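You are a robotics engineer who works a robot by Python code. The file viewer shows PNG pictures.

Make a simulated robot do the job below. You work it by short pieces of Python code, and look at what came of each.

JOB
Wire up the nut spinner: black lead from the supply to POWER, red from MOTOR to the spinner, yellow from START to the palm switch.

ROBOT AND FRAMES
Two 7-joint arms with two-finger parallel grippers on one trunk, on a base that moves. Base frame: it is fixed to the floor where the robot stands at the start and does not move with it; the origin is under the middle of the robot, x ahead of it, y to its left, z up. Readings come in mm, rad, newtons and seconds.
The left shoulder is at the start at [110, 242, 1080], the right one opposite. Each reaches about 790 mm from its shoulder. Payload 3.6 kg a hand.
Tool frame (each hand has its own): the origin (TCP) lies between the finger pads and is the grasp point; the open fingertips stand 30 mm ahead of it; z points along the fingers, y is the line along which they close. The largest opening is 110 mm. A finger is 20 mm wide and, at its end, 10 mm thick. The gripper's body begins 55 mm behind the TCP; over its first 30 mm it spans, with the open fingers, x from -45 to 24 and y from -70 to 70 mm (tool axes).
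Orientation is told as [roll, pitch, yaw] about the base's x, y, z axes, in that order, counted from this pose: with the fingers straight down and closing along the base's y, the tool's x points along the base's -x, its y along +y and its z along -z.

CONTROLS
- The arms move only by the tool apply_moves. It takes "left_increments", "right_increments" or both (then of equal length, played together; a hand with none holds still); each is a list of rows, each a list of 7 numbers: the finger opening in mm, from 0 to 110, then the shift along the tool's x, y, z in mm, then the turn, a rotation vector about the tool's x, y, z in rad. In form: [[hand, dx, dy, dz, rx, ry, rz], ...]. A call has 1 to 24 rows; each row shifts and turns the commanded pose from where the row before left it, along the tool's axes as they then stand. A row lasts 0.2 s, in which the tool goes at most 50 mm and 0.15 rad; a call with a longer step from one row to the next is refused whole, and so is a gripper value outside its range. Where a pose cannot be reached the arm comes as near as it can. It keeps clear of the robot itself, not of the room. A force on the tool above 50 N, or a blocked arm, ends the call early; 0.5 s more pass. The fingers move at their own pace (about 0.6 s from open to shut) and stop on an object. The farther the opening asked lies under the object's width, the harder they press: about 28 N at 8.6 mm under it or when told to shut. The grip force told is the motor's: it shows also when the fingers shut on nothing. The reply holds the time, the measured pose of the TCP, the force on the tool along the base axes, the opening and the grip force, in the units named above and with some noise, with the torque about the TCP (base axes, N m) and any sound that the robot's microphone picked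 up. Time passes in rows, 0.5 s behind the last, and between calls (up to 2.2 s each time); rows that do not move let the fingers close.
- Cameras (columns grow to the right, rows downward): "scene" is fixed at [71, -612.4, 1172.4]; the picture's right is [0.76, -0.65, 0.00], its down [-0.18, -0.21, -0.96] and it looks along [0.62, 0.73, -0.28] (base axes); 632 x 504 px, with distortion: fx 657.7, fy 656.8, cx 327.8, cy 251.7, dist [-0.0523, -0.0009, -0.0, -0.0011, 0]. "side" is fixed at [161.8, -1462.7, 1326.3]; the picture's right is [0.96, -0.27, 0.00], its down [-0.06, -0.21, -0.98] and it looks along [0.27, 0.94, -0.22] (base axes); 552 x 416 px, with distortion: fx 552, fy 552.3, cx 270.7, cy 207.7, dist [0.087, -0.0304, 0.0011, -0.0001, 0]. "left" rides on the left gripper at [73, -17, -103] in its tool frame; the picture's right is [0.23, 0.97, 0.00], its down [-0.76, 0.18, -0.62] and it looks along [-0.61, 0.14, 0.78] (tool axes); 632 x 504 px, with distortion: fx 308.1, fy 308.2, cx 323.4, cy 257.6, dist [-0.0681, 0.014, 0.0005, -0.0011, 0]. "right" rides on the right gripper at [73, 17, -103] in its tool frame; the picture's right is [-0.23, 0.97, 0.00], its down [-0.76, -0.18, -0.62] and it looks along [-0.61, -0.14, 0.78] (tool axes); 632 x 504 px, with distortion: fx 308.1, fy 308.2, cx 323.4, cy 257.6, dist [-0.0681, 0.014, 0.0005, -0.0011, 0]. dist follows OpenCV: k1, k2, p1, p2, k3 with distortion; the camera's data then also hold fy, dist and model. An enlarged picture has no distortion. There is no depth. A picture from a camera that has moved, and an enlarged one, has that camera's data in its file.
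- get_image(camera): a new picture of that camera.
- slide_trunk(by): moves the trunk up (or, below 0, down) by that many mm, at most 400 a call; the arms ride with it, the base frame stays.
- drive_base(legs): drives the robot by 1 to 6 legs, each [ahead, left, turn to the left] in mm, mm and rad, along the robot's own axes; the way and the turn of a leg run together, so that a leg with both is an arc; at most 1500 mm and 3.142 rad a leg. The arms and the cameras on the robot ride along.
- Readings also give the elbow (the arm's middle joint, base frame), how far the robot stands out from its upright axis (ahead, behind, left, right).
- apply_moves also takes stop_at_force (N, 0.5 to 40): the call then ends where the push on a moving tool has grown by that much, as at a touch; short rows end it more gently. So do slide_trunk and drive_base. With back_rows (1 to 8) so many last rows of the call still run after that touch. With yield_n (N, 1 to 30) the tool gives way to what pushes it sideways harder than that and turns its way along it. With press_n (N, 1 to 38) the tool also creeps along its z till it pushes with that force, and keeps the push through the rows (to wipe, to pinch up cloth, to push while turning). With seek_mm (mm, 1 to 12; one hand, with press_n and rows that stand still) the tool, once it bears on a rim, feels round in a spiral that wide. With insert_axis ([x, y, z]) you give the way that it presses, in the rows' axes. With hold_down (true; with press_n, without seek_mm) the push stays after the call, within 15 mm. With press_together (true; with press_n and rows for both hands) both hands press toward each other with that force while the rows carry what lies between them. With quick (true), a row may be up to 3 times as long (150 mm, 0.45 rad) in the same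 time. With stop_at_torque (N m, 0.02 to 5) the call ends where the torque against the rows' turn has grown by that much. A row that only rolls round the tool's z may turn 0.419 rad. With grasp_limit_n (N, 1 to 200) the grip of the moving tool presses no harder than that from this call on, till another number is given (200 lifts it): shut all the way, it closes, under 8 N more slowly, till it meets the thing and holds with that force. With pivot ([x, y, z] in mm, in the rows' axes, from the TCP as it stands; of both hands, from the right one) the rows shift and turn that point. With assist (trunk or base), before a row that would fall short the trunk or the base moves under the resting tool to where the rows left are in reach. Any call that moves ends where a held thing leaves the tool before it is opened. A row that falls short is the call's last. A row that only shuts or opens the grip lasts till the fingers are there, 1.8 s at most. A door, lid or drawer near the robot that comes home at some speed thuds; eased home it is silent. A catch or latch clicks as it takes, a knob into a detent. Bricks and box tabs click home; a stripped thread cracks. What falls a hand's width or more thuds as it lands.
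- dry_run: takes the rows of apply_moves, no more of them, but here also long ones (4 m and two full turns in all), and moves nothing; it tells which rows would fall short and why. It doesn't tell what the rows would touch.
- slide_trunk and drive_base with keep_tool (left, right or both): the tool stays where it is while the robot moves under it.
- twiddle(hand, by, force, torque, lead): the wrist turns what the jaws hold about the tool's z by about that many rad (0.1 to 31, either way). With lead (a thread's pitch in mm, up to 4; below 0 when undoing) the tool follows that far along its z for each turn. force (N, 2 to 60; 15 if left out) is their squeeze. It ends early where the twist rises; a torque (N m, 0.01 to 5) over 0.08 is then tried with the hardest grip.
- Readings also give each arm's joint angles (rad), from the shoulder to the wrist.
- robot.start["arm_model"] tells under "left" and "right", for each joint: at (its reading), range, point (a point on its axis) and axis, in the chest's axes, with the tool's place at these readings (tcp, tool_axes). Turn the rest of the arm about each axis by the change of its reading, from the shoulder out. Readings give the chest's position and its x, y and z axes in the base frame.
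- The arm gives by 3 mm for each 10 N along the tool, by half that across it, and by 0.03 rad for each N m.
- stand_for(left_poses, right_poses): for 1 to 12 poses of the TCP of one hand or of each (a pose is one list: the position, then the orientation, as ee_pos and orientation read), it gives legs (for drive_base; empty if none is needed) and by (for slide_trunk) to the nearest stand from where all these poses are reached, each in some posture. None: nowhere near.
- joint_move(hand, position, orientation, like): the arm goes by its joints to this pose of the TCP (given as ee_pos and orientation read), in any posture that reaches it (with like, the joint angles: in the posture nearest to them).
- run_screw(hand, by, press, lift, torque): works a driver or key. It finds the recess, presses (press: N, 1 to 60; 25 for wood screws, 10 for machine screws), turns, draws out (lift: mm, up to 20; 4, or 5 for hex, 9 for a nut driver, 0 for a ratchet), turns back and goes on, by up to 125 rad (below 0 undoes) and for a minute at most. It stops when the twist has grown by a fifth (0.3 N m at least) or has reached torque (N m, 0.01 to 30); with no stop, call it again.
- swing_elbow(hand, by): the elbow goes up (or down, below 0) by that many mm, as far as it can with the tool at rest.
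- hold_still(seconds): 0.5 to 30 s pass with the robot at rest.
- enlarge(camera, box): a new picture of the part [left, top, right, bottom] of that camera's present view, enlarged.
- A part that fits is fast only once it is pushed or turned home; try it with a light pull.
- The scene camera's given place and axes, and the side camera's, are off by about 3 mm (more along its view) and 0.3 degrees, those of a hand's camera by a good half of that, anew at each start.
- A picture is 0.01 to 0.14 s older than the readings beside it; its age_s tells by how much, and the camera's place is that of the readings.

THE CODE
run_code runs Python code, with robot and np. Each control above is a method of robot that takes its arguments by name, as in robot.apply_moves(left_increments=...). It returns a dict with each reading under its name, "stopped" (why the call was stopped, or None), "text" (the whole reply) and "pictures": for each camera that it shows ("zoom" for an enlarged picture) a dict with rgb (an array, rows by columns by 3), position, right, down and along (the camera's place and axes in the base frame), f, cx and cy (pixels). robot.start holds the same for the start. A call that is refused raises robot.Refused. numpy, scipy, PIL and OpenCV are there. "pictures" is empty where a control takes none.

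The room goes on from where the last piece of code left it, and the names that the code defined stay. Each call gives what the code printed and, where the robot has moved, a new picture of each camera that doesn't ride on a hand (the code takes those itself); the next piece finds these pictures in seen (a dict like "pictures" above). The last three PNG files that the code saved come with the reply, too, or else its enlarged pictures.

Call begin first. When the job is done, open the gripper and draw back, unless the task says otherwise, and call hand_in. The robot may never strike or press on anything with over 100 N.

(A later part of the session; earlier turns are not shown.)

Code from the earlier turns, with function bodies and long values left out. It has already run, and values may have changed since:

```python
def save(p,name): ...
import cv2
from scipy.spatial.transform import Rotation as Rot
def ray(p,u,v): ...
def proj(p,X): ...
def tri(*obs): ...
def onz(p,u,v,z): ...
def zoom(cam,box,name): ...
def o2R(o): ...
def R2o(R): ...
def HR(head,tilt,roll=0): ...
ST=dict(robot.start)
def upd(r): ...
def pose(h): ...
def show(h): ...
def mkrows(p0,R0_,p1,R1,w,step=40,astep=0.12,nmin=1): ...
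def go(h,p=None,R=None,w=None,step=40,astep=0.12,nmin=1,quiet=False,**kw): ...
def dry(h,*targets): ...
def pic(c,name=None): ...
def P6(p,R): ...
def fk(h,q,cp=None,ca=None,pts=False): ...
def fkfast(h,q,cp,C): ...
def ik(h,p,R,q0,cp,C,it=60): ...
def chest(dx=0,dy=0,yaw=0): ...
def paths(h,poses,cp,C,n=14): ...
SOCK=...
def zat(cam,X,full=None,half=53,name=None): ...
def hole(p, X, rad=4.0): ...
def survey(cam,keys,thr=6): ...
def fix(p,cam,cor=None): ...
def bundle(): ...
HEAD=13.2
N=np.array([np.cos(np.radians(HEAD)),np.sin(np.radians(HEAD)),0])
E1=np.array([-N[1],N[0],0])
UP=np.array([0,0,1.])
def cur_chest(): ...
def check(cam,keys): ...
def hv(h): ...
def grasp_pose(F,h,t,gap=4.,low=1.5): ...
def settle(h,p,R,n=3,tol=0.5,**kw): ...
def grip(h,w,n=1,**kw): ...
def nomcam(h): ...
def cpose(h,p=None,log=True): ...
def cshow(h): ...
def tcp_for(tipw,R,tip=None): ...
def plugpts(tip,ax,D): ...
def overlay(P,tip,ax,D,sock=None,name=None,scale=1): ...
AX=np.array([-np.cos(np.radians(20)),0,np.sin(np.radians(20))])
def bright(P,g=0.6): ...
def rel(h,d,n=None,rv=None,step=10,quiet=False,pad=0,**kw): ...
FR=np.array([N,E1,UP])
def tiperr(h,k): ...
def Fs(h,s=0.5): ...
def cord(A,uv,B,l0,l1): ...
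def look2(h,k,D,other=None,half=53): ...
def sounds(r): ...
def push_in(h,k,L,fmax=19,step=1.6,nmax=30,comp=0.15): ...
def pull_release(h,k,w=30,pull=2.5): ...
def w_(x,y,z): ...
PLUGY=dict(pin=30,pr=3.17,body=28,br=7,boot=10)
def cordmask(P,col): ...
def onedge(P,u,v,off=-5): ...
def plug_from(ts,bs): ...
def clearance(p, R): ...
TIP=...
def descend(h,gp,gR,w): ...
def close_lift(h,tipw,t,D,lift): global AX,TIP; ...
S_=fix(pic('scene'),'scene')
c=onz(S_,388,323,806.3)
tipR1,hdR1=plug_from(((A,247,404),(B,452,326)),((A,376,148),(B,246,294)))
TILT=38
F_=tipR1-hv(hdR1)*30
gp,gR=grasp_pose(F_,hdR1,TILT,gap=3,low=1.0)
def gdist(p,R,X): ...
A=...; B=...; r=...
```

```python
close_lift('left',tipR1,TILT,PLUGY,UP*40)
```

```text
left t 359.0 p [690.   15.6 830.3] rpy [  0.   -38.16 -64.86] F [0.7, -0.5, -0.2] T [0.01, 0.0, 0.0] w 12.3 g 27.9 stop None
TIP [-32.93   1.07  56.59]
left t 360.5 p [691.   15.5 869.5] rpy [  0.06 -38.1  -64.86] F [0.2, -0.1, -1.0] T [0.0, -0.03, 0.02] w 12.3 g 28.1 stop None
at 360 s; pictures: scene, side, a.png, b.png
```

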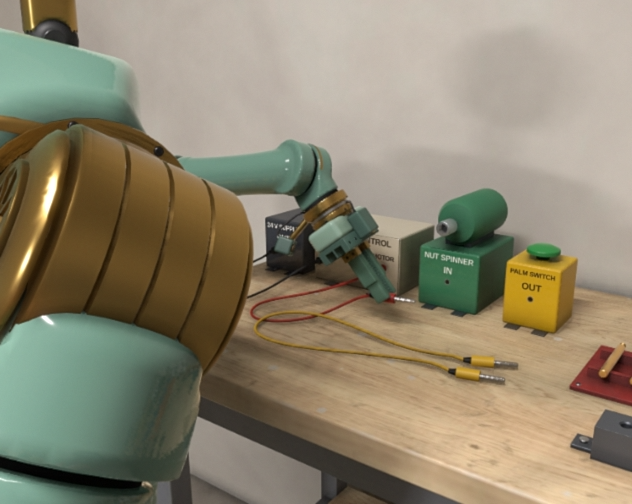

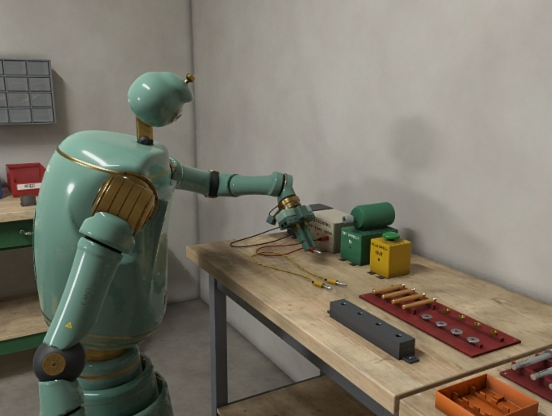

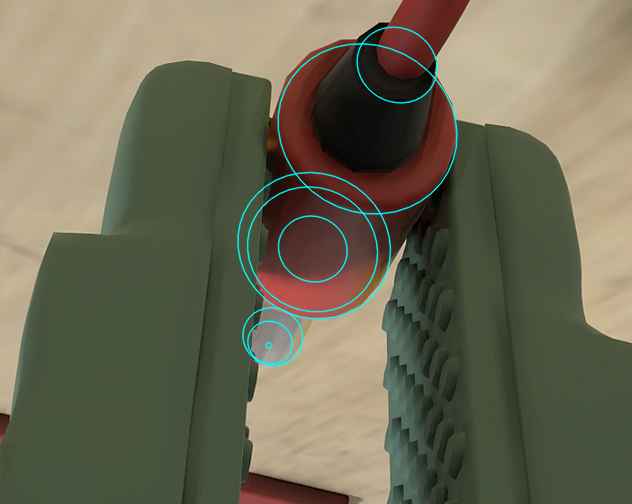

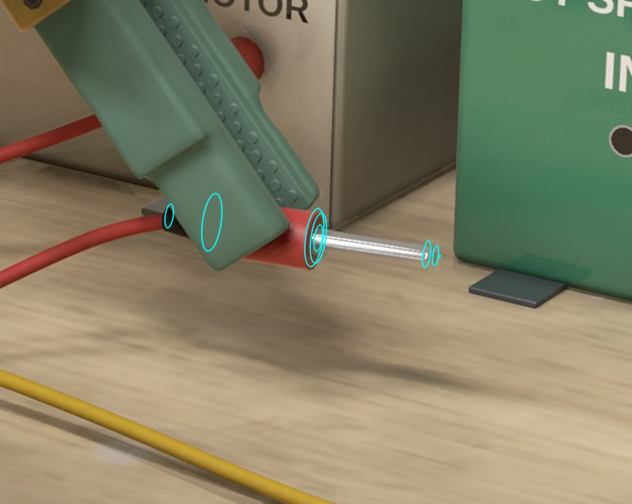

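```python
TIP[1]=-0.4
Rin=HR(HEAD,TILT)
way=[(np.array([700,-5,872.]),HR(-30,TILT)),(np.array([715,-28,870.]),HR(5,TILT)),(tcp_for(SOCK['spn']-N*20,Rin),Rin)]
print([clearance(*w) for w in way],clearance(tcp_for(SOCK['spn']+N*32,Rin),Rin));r=dry('left',*way,(tcp_for(SOCK['spn']+N*36,Rin),Rin))
if 'every row' in r['text']:
    go('left',*way[0],step=8,astep=0.06)
    go('left',*way[1],step=8,astep=0.06)
    go('left',*way[2],step=8,astep=0.06);upd(robot.hold_still(seconds=0.5));print(ST['left_joint angles'],ST['left_elbow'])
    tiperr('left','spn');look2('left','spn',PLUGY,['scene'])
```

```text
[{'box': np.float64(82.4), 'nose': np.float64(88.0), 'motor': np.float64(89.2), 'button': np.float64(202.8)}, {'box': np.float64(112.6), 'nose': np.float64(86.9), 'motor': np.float64(106.2), 'button': np.float64(148.0)}, {'box': np.float64(99.6), 'nose': np.float64(64.5), 'motor': np.float64(87.6), 'button': np.float64(115.3)}] {'box': np.float64(51.6), 'nose': np.float64(13.8), 'motor': np.float64(35.6), 'button': np.float64(73.4)}
6 every row is in reach
left t 363.0 p [699.2  -5.5 872.2] rpy [  0.4  -37.7  -29.91] F [0.1, -0.3, -0.1] T [0.01, 0.03, -0.01] w 12.3 g 27.7 stop None
left t 365.6 p [715.5 -29.3 870. ] rpy [  0.11 -37.99   5.04] F [-0.1, 0.3, 0.7] T [0.05, -0.03, 0.0] w 12.3 g 28.1 stop None
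left t 366.6 p [738.3 -27.3 869.2] rpy [ -0.23 -38.16  13.12] F [0.2, 0.7, 0.6] T [0.0, 0.0, 0.01] w 12.3 g 28.1 stop None
[1.386, 0.529, -1.213, 1.831, 1.318, -2.182, 2.238] [544.5, 221.6, 969.4]
   tip-sock (in,left,up) [-20.39   1.85  -1.3 ] axis head/elev [12.78  0.05]
   tip-sock [-20.39   1.85  -1.3 ]
at 367 s; pictures: scene, side, c.png, a.png
```

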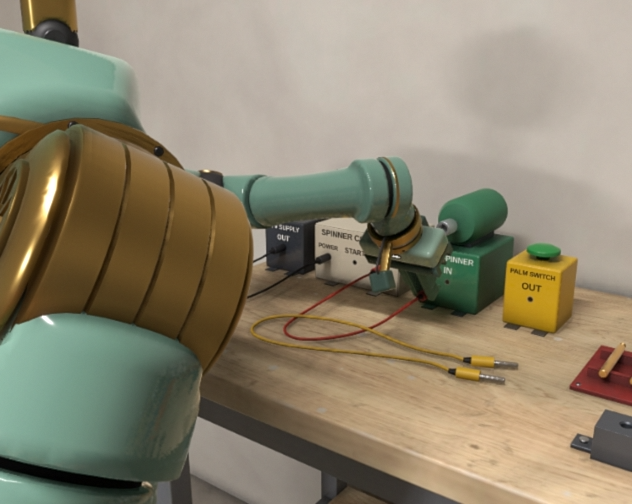

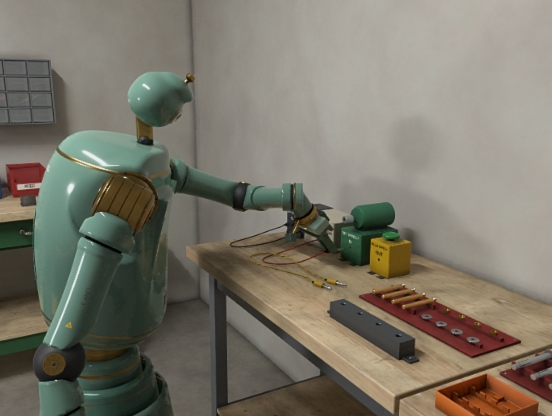

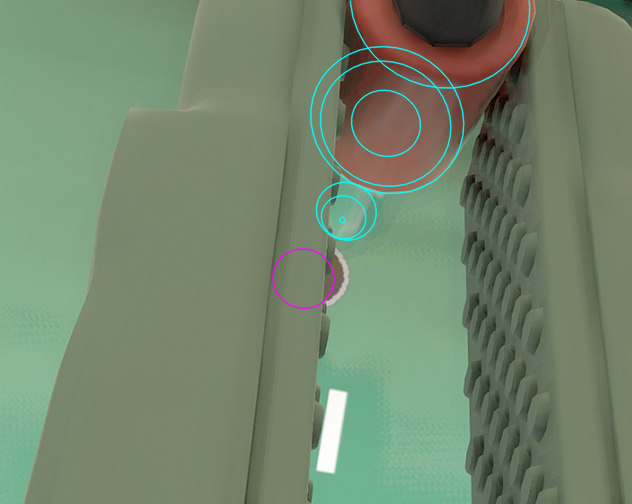

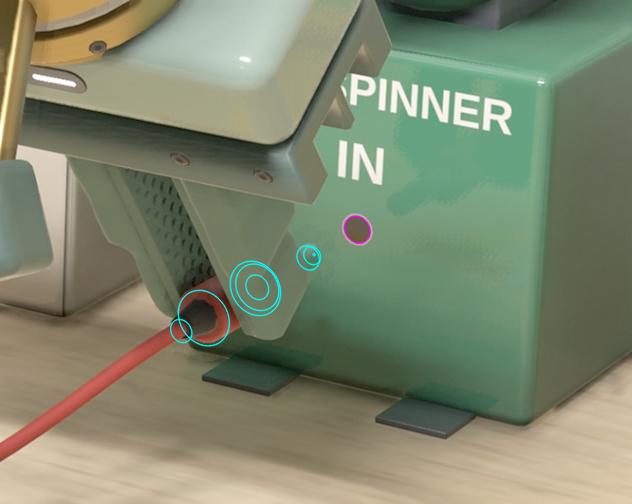

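```python
rel('left',FR.T@np.array([16.3,-1.2,1.2]),step=4,pad=2)
look2('left','spn',PLUGY)
zat('scene',SOCK['spn']-N*6,half=25,name='b.png');zat('side',SOCK['spn']-N*20+UP*45,half=46,name='a.png');
```

```text
left t 368.5 p [754.5 -24.6 868.5] rpy [ -0.23 -38.16  13.06] F [0.0, -0.4, 0.0] T [0.05, 0.01, -0.02] w 12.3 g 28.2 stop None
   tip-sock [-5.14 -0.25 -0.58]
at 369 s; pictures: scene, side, c.png, b.png, a.png
```

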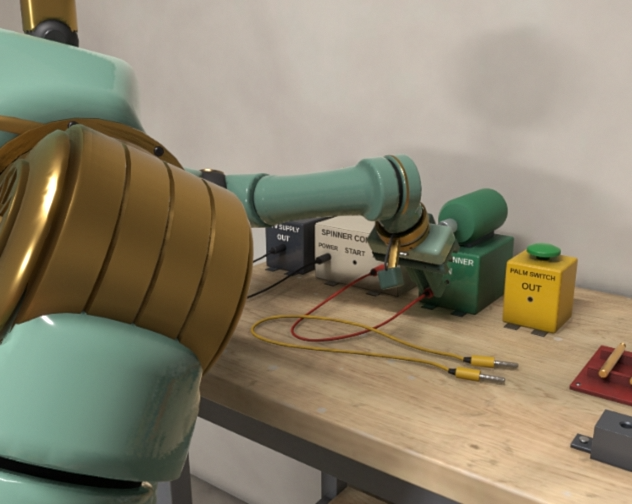

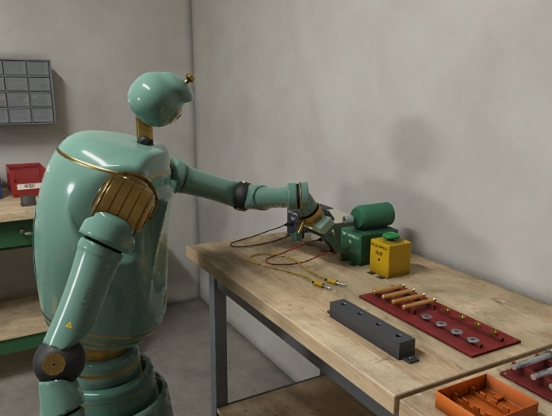

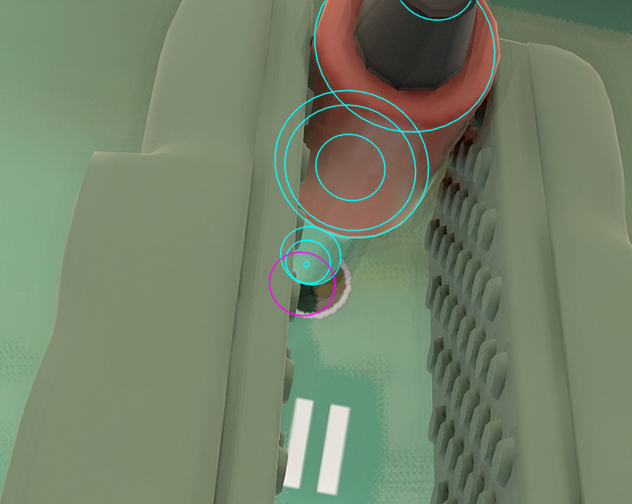

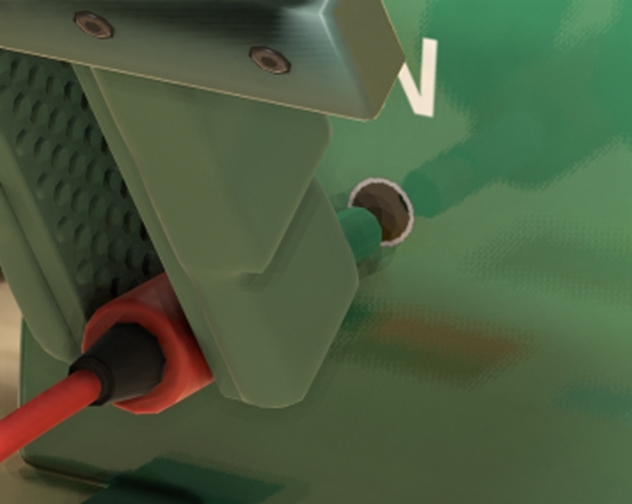

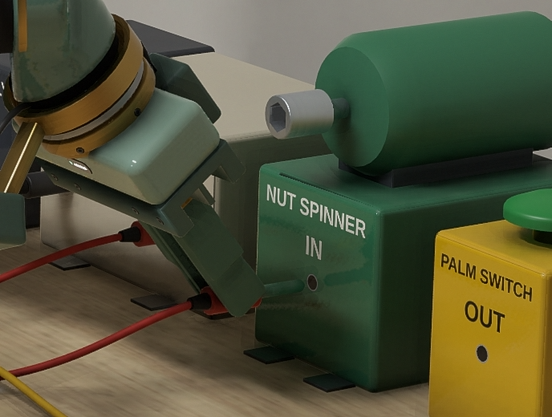

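```python
rel('left',1.2*E1+0.4*UP,n=1,quiet=True)
push_in('left','spn',30,nmax=34)
look2('left','spn',PLUGY);zat('side',SOCK['spn']-N*20+UP*45,half=46,name='a.png');
```

```text
0 F [-0.02 -0.51  0.7 ] e [-2.38  0.36  1.87] w 12.3 [] 
1 F [0.33 0.54 0.  ] e [-0.24  1.62  1.46] w 12.3 [] 
2 F [-0.74  0.79  0.8 ] e [-0.13  0.72  1.95] w 12.3 [] 
3 F [-0.29 -0.34 -0.8 ] e [1.31 1.2  1.49] w 12.3 [] 
4 F [-0.78  0.18  0.2 ] e [3.26 1.17 1.34] w 12.3 [] 
5 F [-0.13  0.34 -1.2 ] e [4.48 1.23 0.92] w 12.3 [] 
6 F [-1.   -1.62 -1.6 ] e [6.54 0.81 1.65] w 12.3 [] 
7 F [-2.09 -1.05 -2.7 ] e [7.88 0.41 0.57] w 12.3 [] 
8 F [ 0.22 -0.36 -0.2 ] e [10.28  0.64  1.18] w 12.3 [] 
9 F [-0.13  0.75 -0.5 ] e [13.27  0.38  0.99] w 12.3 [] 
10 F [-2.32  1.06 -1.3 ] e [13.58  1.2   1.06] w 12.3 [] 
11 F [-2.84  1.49  0.3 ] e [15.07  0.9   0.46] w 12.3 [] 
12 F [-2.31  0.23  0.1 ] e [16.56  0.23  0.26] w 12.3 [] 
13 F [-2.62  1.54  1.5 ] e [17.97  1.64  1.03] w 12.3 [] 
14 F [-2.54  1.42  0.4 ] e [17.99  1.64  0.96] w 12.3 [] 
15 F [-2.83  1.07  1.5 ] e [19.38  0.38  0.66] w 12.3 [] 
16 F [-4.43  1.25 -0.5 ] e [20.66  0.57 -0.33] w 12.3 [] 
17 F [-7.3   3.46  0.2 ] e [21.44  0.8   0.59] w 12.3 [] 
18 F [-10.88   2.65   0.  ] e [23.14  0.34  0.86] w 12.3 [] 
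19 F [-12.49   1.49   0.4 ] e [23.52 -0.07  0.95] w 12.3 [] 
20 F [-12.28   0.62  -0.1 ] e [22.58  0.34  0.87] w 12.3 [] 
21 F [-9.8   0.25 -0.8 ] e [26.23  0.2   1.05] w 12.3 [] 
22 F [-9.8  -0.17 -0.7 ] e [28.13 -0.36  0.52] w 12.3 [] 
23 F [-9.53  0.08 -0.8 ] e [30.85  0.49  0.23] w 12.3 [] 
24 F [-8.37 -0.19  1.  ] e [31.16 -0.5   0.29] w 12.3 [] 
25 F [-9.95  0.07  0.8 ] e [33.12 -0.74 -0.46] w 12.3 ['heard: snap'] 
   tip-sock [32.19 -0.38 -0.41]
at 393 s; pictures: scene, side, c.png, a.png
```

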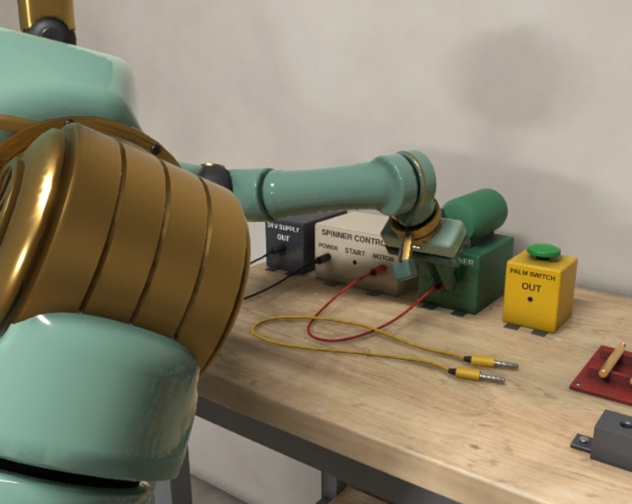

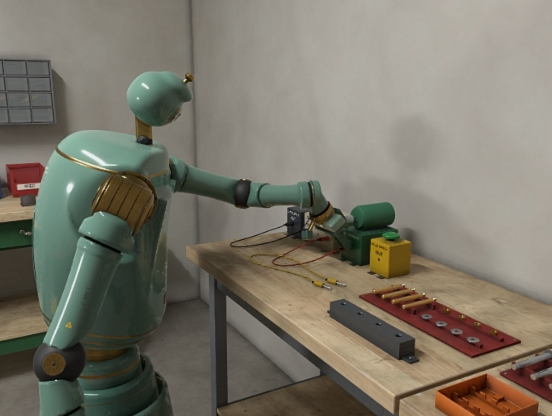

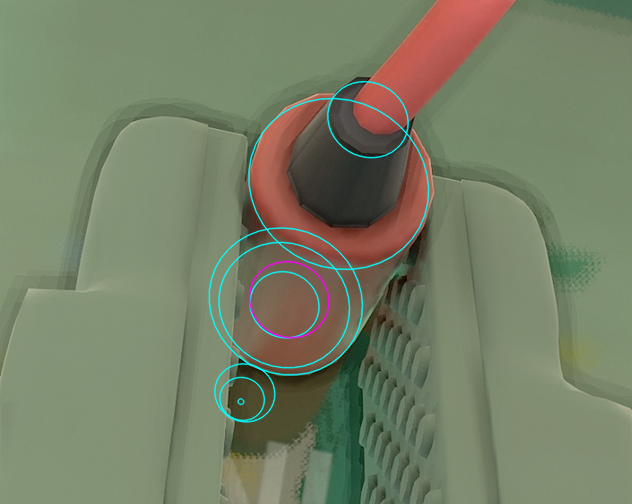

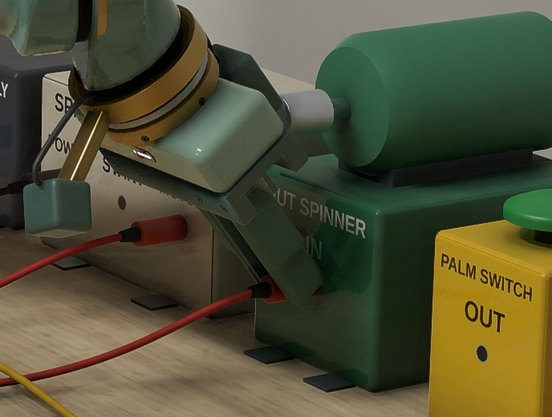

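```python
push_in('left','spn',34,fmax=16,nmax=4)
pull_release('left','spn')
rel('left',-N*40+UP*35,step=8,stop_at_force=5)
rel('left',-N*40+UP*60,step=15)
go('left',[660,-120,920],HR(-45,15),w=60,step=20);upd(robot.hold_still(seconds=0.5))
c=np.array([690,-175,806.])
A=fix(zat('left',c,half=100,name='a.png'),'left');B=fix(zat('scene',c,half=53,name='b.png'),'scene');zoom('side',[230,205,400,333],'c.png');
```

```text
0 F [-14.13   1.06   0.9 ] e [33.22 -0.27  0.04] w 12.3 [] 
1 F [-19.22   2.15  -1.5 ] e [33.27 -0.91 -0.63] w 12.3 [] 
[-15.52  -0.06   1.1 ] []
[-12.57   0.28   0.5 ] []
[-7.13 -1.51  2.2 ] []
[-5.2  -1.14 -0.5 ] []
[-2.48 -1.37  0.  ] []
[-1.01 -2.54 -0.6 ] []
[ 1.17 -2.02  1.  ] []
[ 4.76 -3.79  1.8 ] []
   tip-sock (in,left,up) [32.49  0.29  0.46] axis head/elev [12.71  0.37]
   F(in,left,up) [ 1.85 -1.77  0.9 ] T [-0.06 -0.14 -0.09]
left t 402.3 p [790.2 -13.9 867.9] rpy [  0.11 -38.04  13.12] F [0.6, -0.8, 0.3] T [0.01, -0.01, 0.01] w 29.5 g 0.1 stop None
[]
left t 404.9 p [751.2 -23.5 902.6] rpy [  0.11 -38.04  13.12] F [-0.2, 0.2, -0.2] T [0.02, 0.0, 0.0] w 29.5 g 0.0 stop None
left t 406.6 p [712.7 -32.5 963.1] rpy [  0.17 -38.16  13.06] F [0.1, 0.0, -0.3] T [-0.02, -0.01, 0.02] w 29.5 g 0.3 stop None
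left t 409.0 p [ 659.1 -120.1  921.5] rpy [ -0.17 -15.07 -45.32] F [0.8, 0.9, -0.4] T [0.0, 0.03, 0.01] w 59.7 g 0.0 stop None
at 410 s; pictures: scene, side, a.png, b.png, c.png
```

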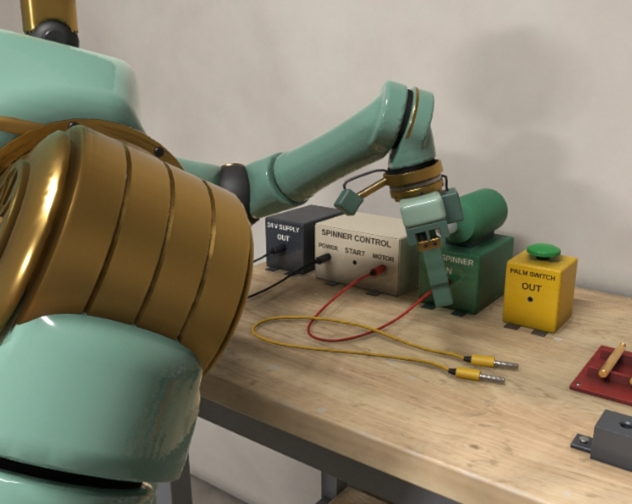

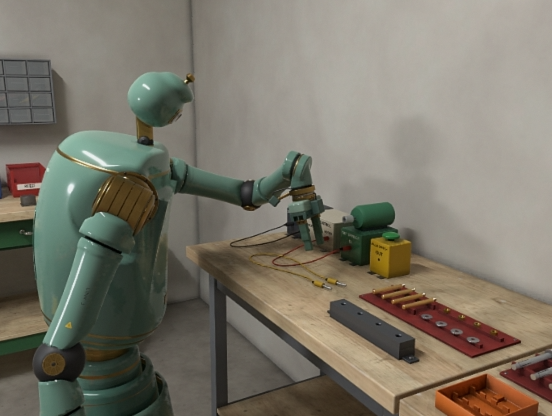

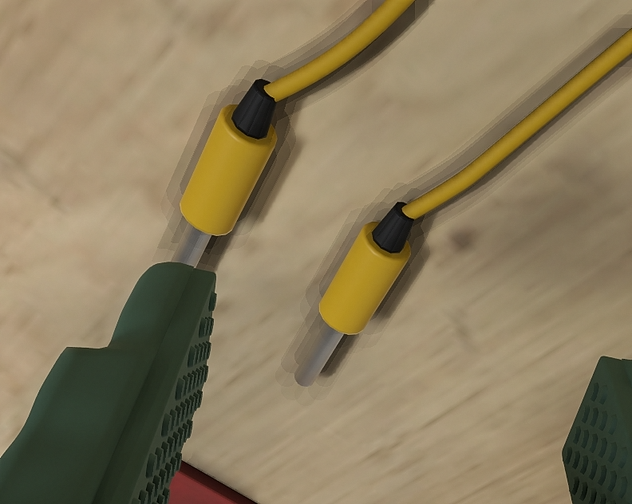

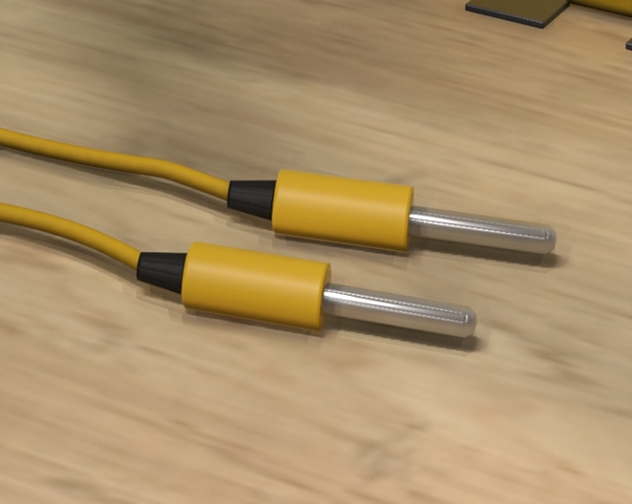

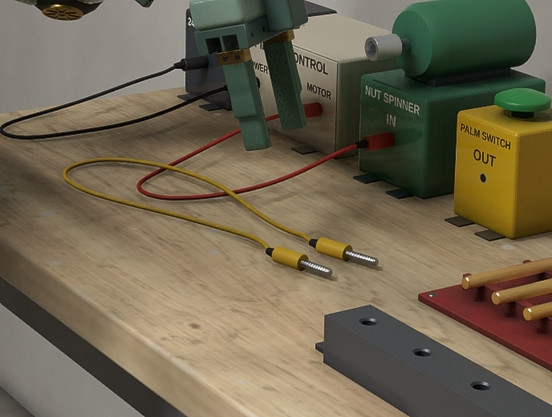

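```python
print(ST['left_joint angles'],ST['left_elbow'])
tipY2,hdY2=plug_from(((A,306,376),(B,543,240)),((A,402,210),(B,229,195)))
r=upd(robot.swing_elbow(hand='left',by=80));print(ST['left_joint angles'],ST['left_elbow'],r['stopped'])
TILT=22;F_=tipY2-hv(hdY2)*30
gp,gR=grasp_pose(F_,hdY2,TILT,gap=4,low=1.0);print(gp,clearance(gp,gR))
r=dry('left',(gp+[0,0,40],gR),(gp,gR))
if 'every row' in r['text']:
    go('left',gp+[0,0,55],gR,w=26,step=15)
    r=descend('left',gp,gR,26)
    A=fix(zat('left',F_,half=80,name='a.png'),'left');B=fix(zat('scene',F_,half=53,name='b.png'),'scene')
```

```text
[1.445, 0.356, -1.002, 1.772, 1.948, -2.295, 1.419] [558.2, 170.6, 983.8]
sphere [ 721.94 -203.01  805.07] [0.35 0.35] boot [ 688.09 -147.16  805.64] [0.54 0.54] head -58.8 len 65.3
[1.745, 0.464, -1.389, 1.775, 1.943, -1.84, 1.271] [569.6, 197.5, 1066.2] None
[ 695.21 -158.9   831.86] {'box': np.float64(82.8), 'nose': np.float64(85.4), 'motor': np.float64(100.6), 'button': np.float64(93.0)}
2 every row is in reach
left t 412.1 p [ 697.1 -159.4  886. ] rpy [ -0.4  -21.83 -58.73] F [-0.2, 0.7, -0.7] T [0.01, -0.01, 0.04] w 25.6 g 0.0 stop None
left t 419.0 p [ 696.  -157.1  831.4] rpy [  0.   -22.29 -58.73] F [-0.6, 1.0, 0.9] T [0.03, 0.04, 0.01] w 25.5 g 0.1 stop stopped in row 12 (left hand): the force on the tool changed by as much as was asked; the commanded pose now lies on the row's line, as far along as the tool got
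   cam-pose [ 696.58 -159.23  831.09] [ -0.1  -22.36 -58.86] diff [ 1.85  0.6  -1.1  -0.15  0.07 -0.12]
at 419 s; pictures: scene, side, a.png, b.png
```

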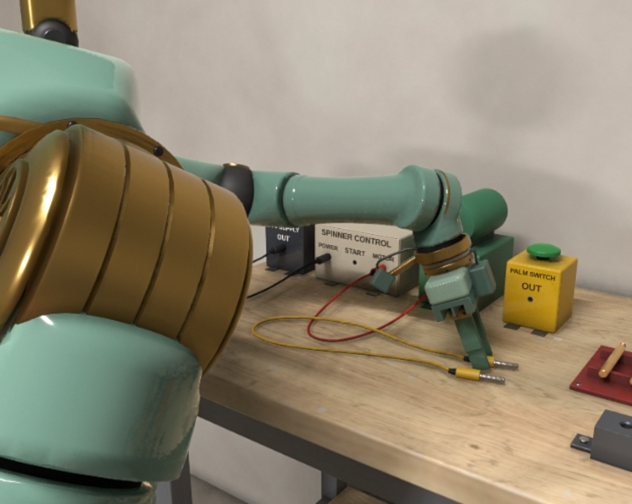

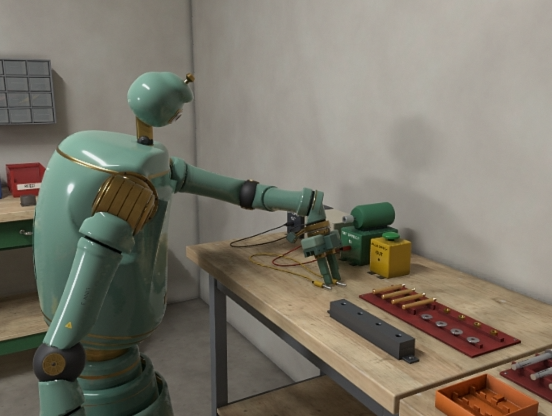

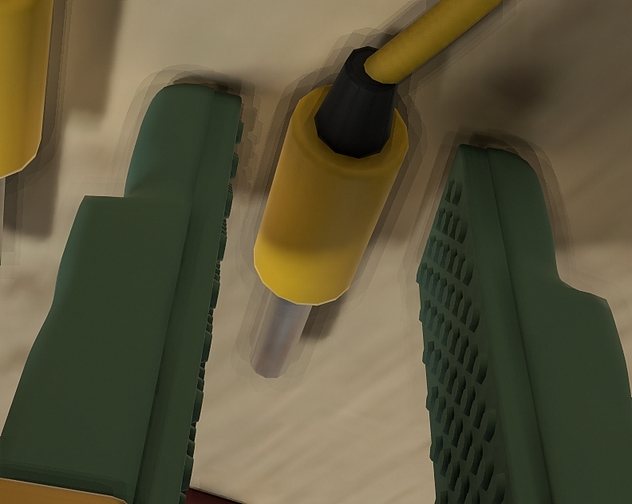

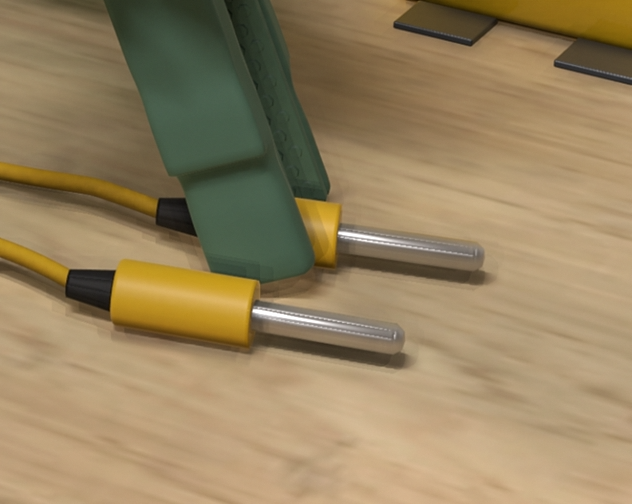

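```python
close_lift('left',tipY2,TILT,PLUGY,UP*45)
```

```text
left t 420.4 p [ 695.9 -159.4  832.2] rpy [ -0.23 -21.83 -58.67] F [0.2, -0.2, 0.5] T [-0.03, -0.01, 0.02] w 12.8 g 28.2 stop None
TIP [-40.09  -0.13  43.78]
left t 422.2 p [ 697.3 -159.1  877.3] rpy [ -0.23 -21.83 -58.67] F [-0.2, -0.5, 0.1] T [-0.01, -0.01, 0.0] w 12.8 g 28.3 stop None
at 422 s; pictures: scene, side, a.png, b.png
```

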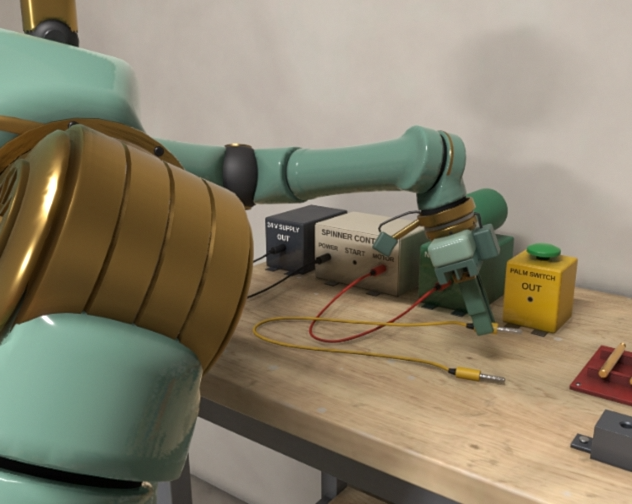

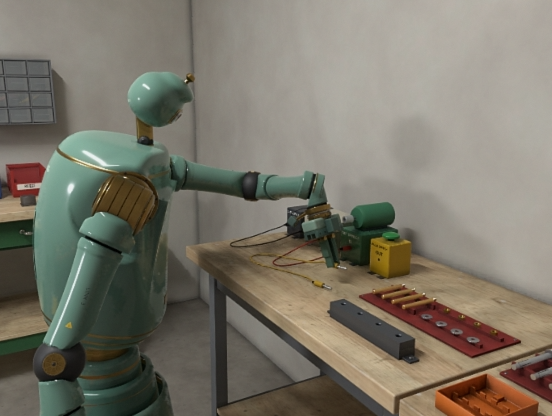

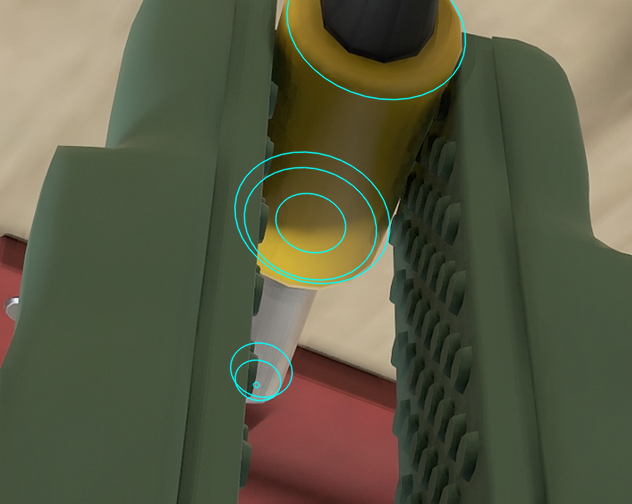

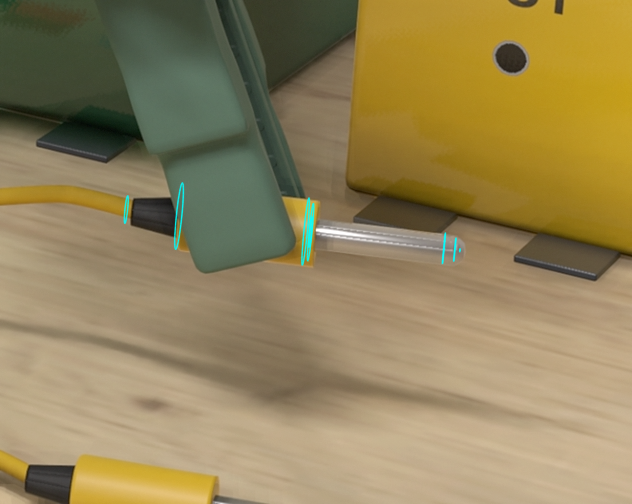

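```python
TIP=TIP+AX*1.0;TIP[1]=-0.5
LAST=np.array([658,-185,806.])
def track():
    global LAST
    P=fix(pic('scene'),'scene');m=cv2.morphologyEx(cordmask(P,'y').astype(np.uint8),cv2.MORPH_OPEN,np.ones((6,6),np.uint8))
    n,lab,st,ce=cv2.connectedComponentsWithStats(m)
    c=[onz(P,*ce[i],806.3) for i in range(1,n) if 30<st[i,4]<600]
    if not c: return None,None,P
    X=min(c,key=lambda x:np.linalg.norm(x-LAST));d=np.linalg.norm(X-LAST);LAST=X
    return X,(X-np.array([372,280,0]))@N,P
def carry(way,nsub=3,lim=110):
    for p1,R1 in way:
        p0,R0_=pose('left');rv=Rot.from_matrix(R0_.T@R1).as_rotvec()
        for t in np.linspace(0,1,nsub+1)[1:]:
            r=go('left',p0+(np.array(p1)-p0)*t,R0_@Rot.from_rotvec(rv*t).as_matrix(),step=6,astep=0.05,quiet=True,stop_at_force=5)
            X,ed,P=track();print(pose('left')[0],'loose',X,'edge',ed)
            if r['stopped'] or X is None or ed<lim: return False
    return True
print(track()[:2])
way=[([700,-110,890],HR(-30,TILT)),([695,-40,895],HR(0,TILT))]
dry('left',*way)
carry(way)
```

```text
(array([1197.28,  364.15,  806.3 ]), np.float64(822.6870237494236))
4 every row is in reach
[ 697.7 -140.5  881.6] loose [1197.09  395.38  806.3 ] edge 829.6332797401135
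[ 697.9 -127.3  885.6] loose None edge None
at 425 s; pictures: scene, side
```

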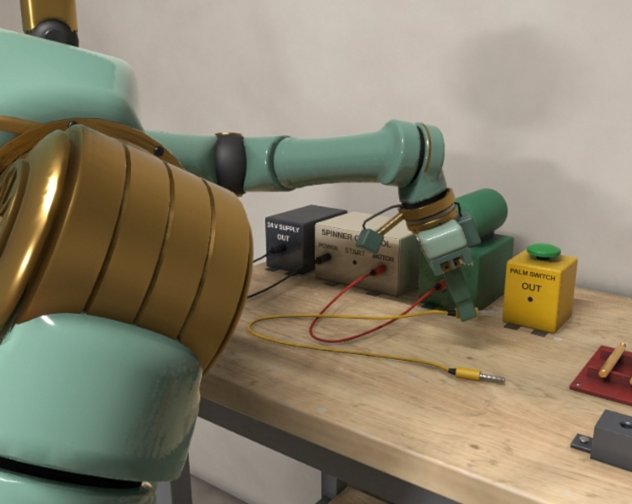

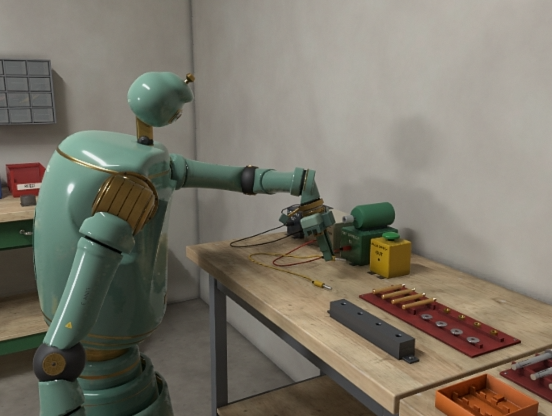

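```python
P=pic('scene');hsv=cv2.cvtColor(P['rgb'],cv2.COLOR_RGB2HSV);print(hsv[370:381,466],hsv[400,450],hsv[420,420])
def track():
    global LAST
    P=fix(pic('scene'),'scene');hsv=cv2.cvtColor(P['rgb'],cv2.COLOR_RGB2HSV).astype(int)
    m=((hsv[...,0]>=14)&(hsv[...,0]<=30)&(hsv[...,1]>140)&(hsv[...,2]>90)).astype(np.uint8);m[:336]=0;m[:,:255]=0
    m=cv2.morphologyEx(m,cv2.MORPH_OPEN,np.ones((5,5),np.uint8))
    n,lab,st,ce=cv2.connectedComponentsWithStats(m)
    c=[onz(P,*ce[i],806.3) for i in range(1,n) if 30<st[i,4]<600]
    if not c: return None,None,P
    X=min(c,key=lambda x:np.linalg.norm(x-LAST));LAST=X
    return X,(X-np.array([372,280,0]))@N,P
LAST=np.array([658,-185,806.]);X,ed,_=track();print(X,ed)
if X is not None and np.linalg.norm(X-[658,-185,806])<25: carry(way)
```

```text
[[ 21 185 201]
 [ 21 169 210]
 [ 21 157 211]
 [ 21 164 196]
 [ 21 177 182]
 [ 21 195 162]
 [ 21 204 146]
 [ 20 207 127]
 [ 20 205 103]
 [ 18 152 109]
 [ 17 109 129]] [ 17  90 195] [ 17  87 203]
[ 658.   -176.09  806.3 ] 174.29070840225734
[ 700.2 -122.1  887.9] loose [ 658.01 -176.12  806.3 ] edge 174.29951107897668
[ 698.1 -115.   887.8] loose [ 658.01 -176.13  806.3 ] edge 174.2962567972957
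[ 698.2 -111.2  890.9] loose [ 657.95 -176.12  806.3 ] edge 174.23612095847548
[699.8 -86.8 892.1] loose [ 659.57 -176.15  806.3 ] edge 175.80528215607686
[694.7 -63.  893.7] loose [ 661.01 -174.99  806.3 ] edge 177.4803029140041
[693.9 -42.7 893.8] loose [ 663.24 -173.53  806.3 ] edge 179.9845746704996
at 431 s; pictures: scene, side
```

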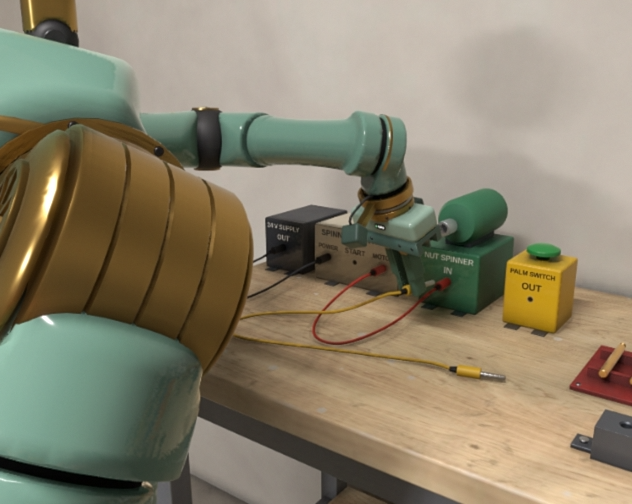

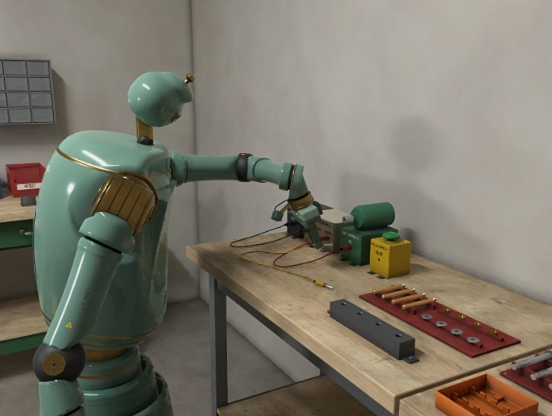

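```python
Rin=HR(HEAD,TILT)
pre=tcp_for(SOCK['sta']-N*20,Rin);print(pre)
way=[([690,40,897],HR(15,TILT)),([685,100,897],HR(20,TILT)),(pre-N*8+UP*22,HR(16,TILT))]
r=dry('left',*way,(pre,Rin),(pre+N*56,Rin))
if 'every row' in r['text'] and carry(way):
    go('left',pre,Rin,step=6,astep=0.05);upd(robot.hold_still(seconds=0.5));print(ST['left_joint angles'],track()[:2])
    look2('left','sta',PLUGY,['scene'])
```

```text
[706.1  138.74 869.46]
5 every row is in reach
[693.9 -13.  895.8] loose [ 669.84 -170.17  806.3 ] edge 187.17916459297928
[689.9  11.  895.1] loose [ 677.64 -165.46  806.3 ] edge 195.84419509871225
[691.   40.  897.5] loose [ 683.66 -160.77  806.3 ] edge 202.78047254967322
[689.1  60.2 896.2] loose [ 684.87 -160.88  806.3 ] edge 203.93110280685445
[687.3  80.  898. ] loose [ 686.97 -159.49  806.3 ] edge 206.2928436285637
[684.3 101.  897.2] loose [ 688.09 -158.69  806.3 ] edge 207.56261519330744
[690.2 113.  896.1] loose [ 688.51 -158.23  806.3 ] edge 208.08004880171808
[693.2 123.6 892.5] loose [ 688.4  -158.29  806.3 ] edge 207.9509654587111
[701.1 138.1 891.7] loose [ 689.59 -158.13  806.3 ] edge 209.14792928512176
left t 444.9 p [704.5 139.  870.8] rpy [ -0.29 -22.52  13.12] F [-0.8, -0.1, 0.3] T [-0.02, -0.03, 0.01] w 12.8 g 27.6 stop None
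[1.66, 1.091, -1.482, 2.011, 1.632, -1.751, 1.895] (array([ 689.7 , -158.05,  806.3 ]), np.float64(209.2783663400228))
   tip-sock [-22.81  -1.32   2.6 ]
at 445 s; pictures: scene, side, c.png, a.png
```

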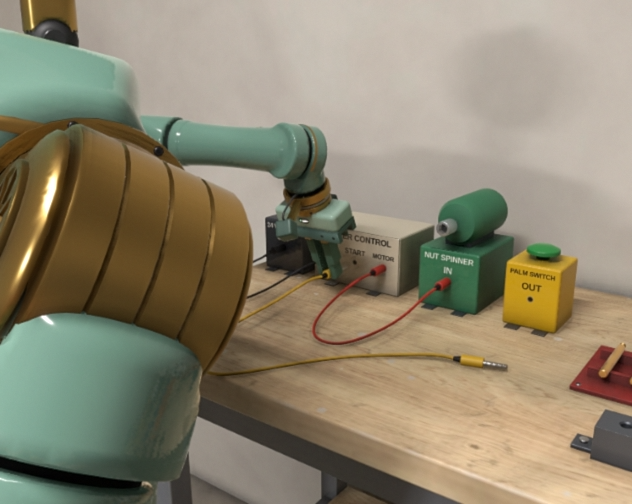

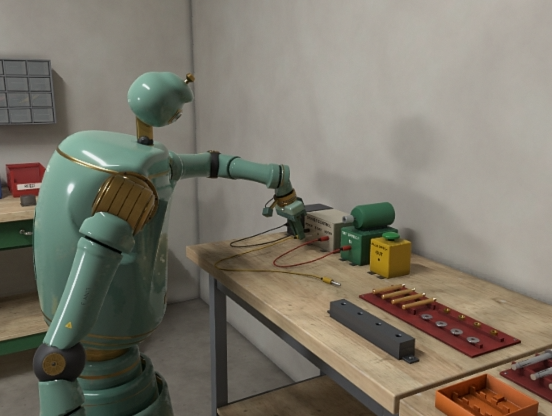

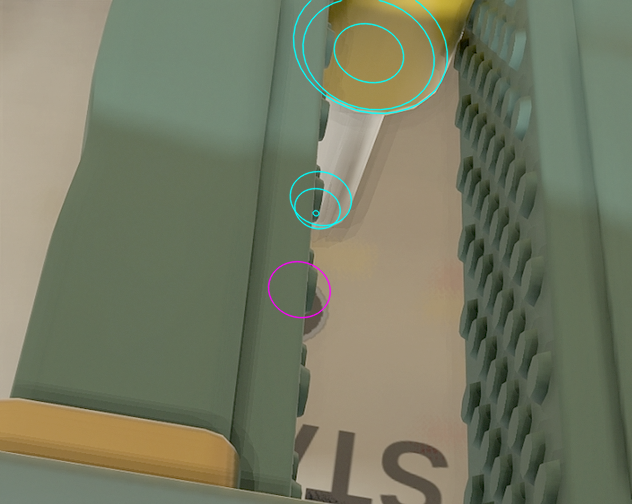

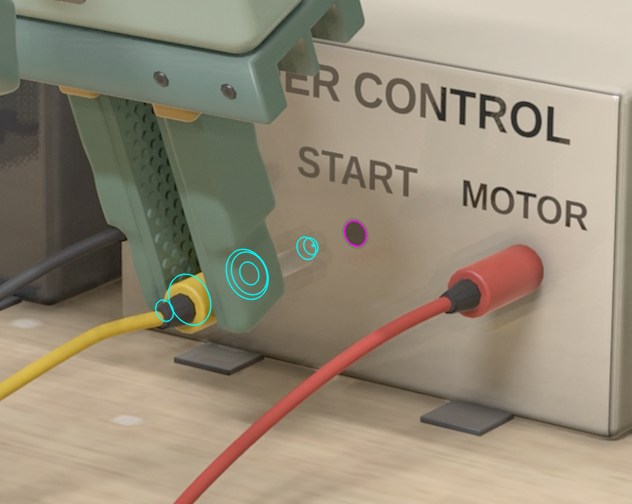

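```python
rel('left',FR.T@np.array([17.8,0.8,-0.3]),step=4,pad=2)
look2('left','sta',PLUGY)
zat('scene',SOCK['sta']-N*6,half=22,name='b.png');
```

```text
left t 446.8 p [721.9 142.6 869.1] rpy [ -0.29 -22.52  13.12] F [-0.6, 0.6, 0.6] T [-0.05, -0.01, 0.02] w 12.8 g 27.5 stop None
   tip-sock [-5.04  1.84 -0.06]
at 447 s; pictures: scene, side, c.png, b.png
```

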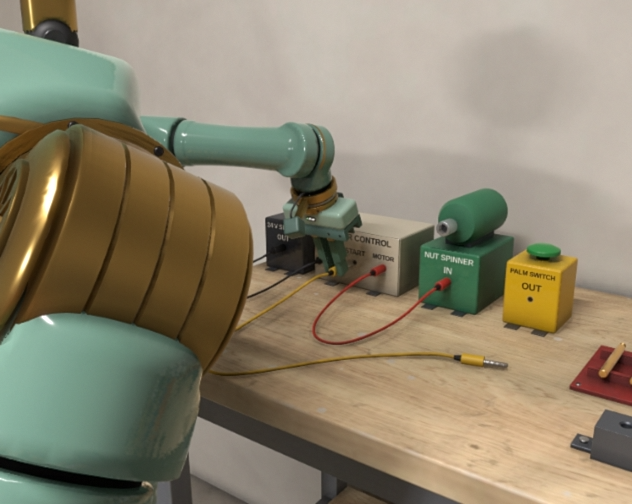

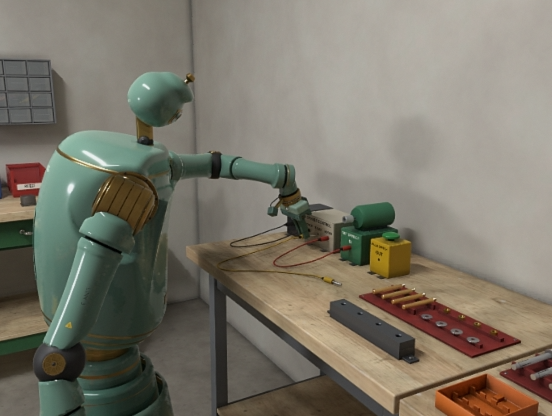

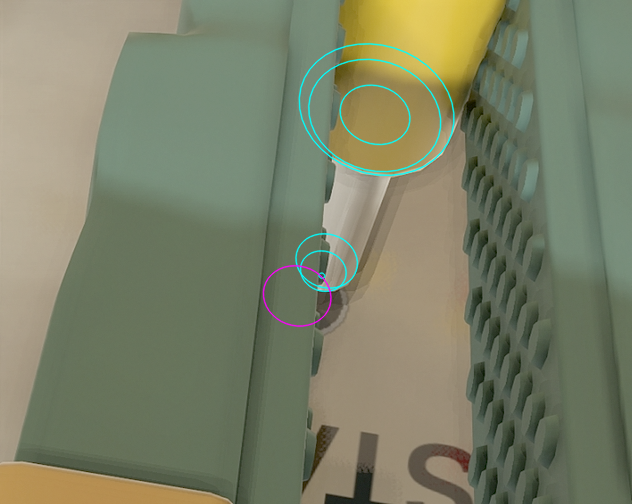

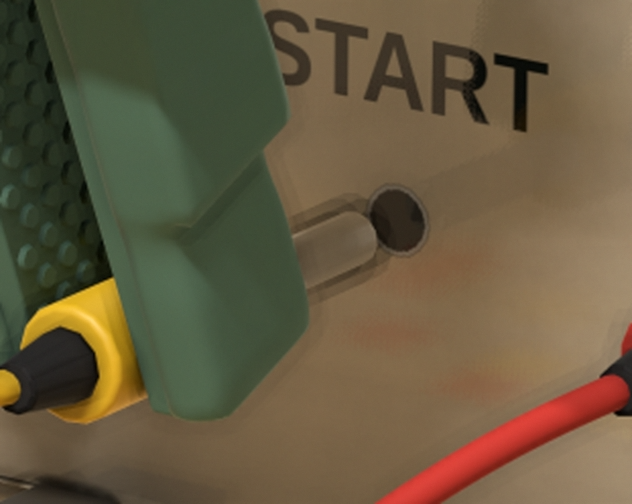

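```python
rel('left',-0.4*E1+0.2*UP,n=1,quiet=True)
f,e=push_in('left','sta',33,fmax=17,nmax=36)
look2('left','sta',PLUGY,['scene'])
```

```text
0 F [ 0.12  0.07 -0.3 ] e [-3.    1.66  0.33] w 12.8 [] 
1 F [-0.38 -0.32  0.  ] e [-1.78  0.47  0.27] w 12.8 [] 
2 F [ 0.57  0.69 -0.6 ] e [ 0.54 -0.37  0.38] w 12.8 [] 
3 F [-0.25  0.26  0.  ] e [ 1.67  0.41 -0.02] w 12.8 [] 
4 F [ 0.73  0.03 -0.2 ] e [ 2.57  0.52 -0.16] w 12.8 [] 
5 F [-0.06 -0.7  -1.1 ] e [5.43 1.25 0.93] w 12.8 [] 
6 F [-0.07  0.12 -0.7 ] e [6.   0.32 1.38] w 12.8 [] 
7 F [-1.36  0.32 -1.6 ] e [8.04 1.04 0.76] w 12.8 [] 
8 F [-1.59 -0.65  0.8 ] e [9.91 0.61 1.04] w 12.8 [] 
9 F [-0.82 -1.76  1.1 ] e [11.43  0.84  0.31] w 12.8 [] 
10 F [-1.91 -0.68  0.  ] e [11.69  0.44 -0.25] w 12.8 [] 
11 F [-2.14  0.5  -0.6 ] e [12.83  0.75  0.93] w 12.8 [] 
12 F [-4.78 -0.22  0.6 ] e [13.87  0.43  0.2 ] w 12.8 [] 
13 F [-3.32 -0.15  0.  ] e [16.43  0.86  0.3 ] w 12.8 [] 
14 F [-2.87 -2.61 -1.6 ] e [17.38 -0.21  0.79] w 12.8 [] 
15 F [-2.24 -1.22 -0.3 ] e [18.99  0.97  0.63] w 12.8 [] 
16 F [-3.61 -0.08 -1.5 ] e [19.84  0.65  0.96] w 12.8 [] 
17 F [-6.92 -1.05  0.6 ] e [20.39  0.36  0.77] w 12.8 [] 
18 F [-9.45  0.88  0.7 ] e [20.24 -0.04  0.32] w 12.8 [] 
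19 F [-10.78   0.47  -0.2 ] e [21.5   0.18  0.65] w 12.8 [] 
20 F [-8.99  1.08 -0.1 ] e [25.08  0.62  0.36] w 12.8 [] 
21 F [-8.61  0.07  0.5 ] e [26.11  0.09  0.46] w 12.8 [] 
22 F [-9.35  0.45  2.6 ] e [27.02 -0.4   0.89] w 12.8 [] 
23 F [-8.14  1.19  0.  ] e [28.23  1.12  0.38] w 12.8 [] 
24 F [-9.59  0.71  0.  ] e [31.47  0.04  0.96] w 12.8 ['heard: snap'] 
25 F [-8.74  0.82 -0.5 ] e [31.48  0.04  0.92] w 12.8 [] 
26 F [-13.22   1.87   0.2 ] e [32.22  0.38  0.73] w 12.8 [] 
27 F [-16.19   0.61   0.4 ] e [31.84  0.76  1.11] w 12.8 [] 
28 F [-20.04   2.13   0.2 ] e [32.61  0.56  0.79] w 12.8 [] 
   tip-sock [33.18  1.03  0.39]
at 474 s; pictures: scene, side, c.png, a.png
```

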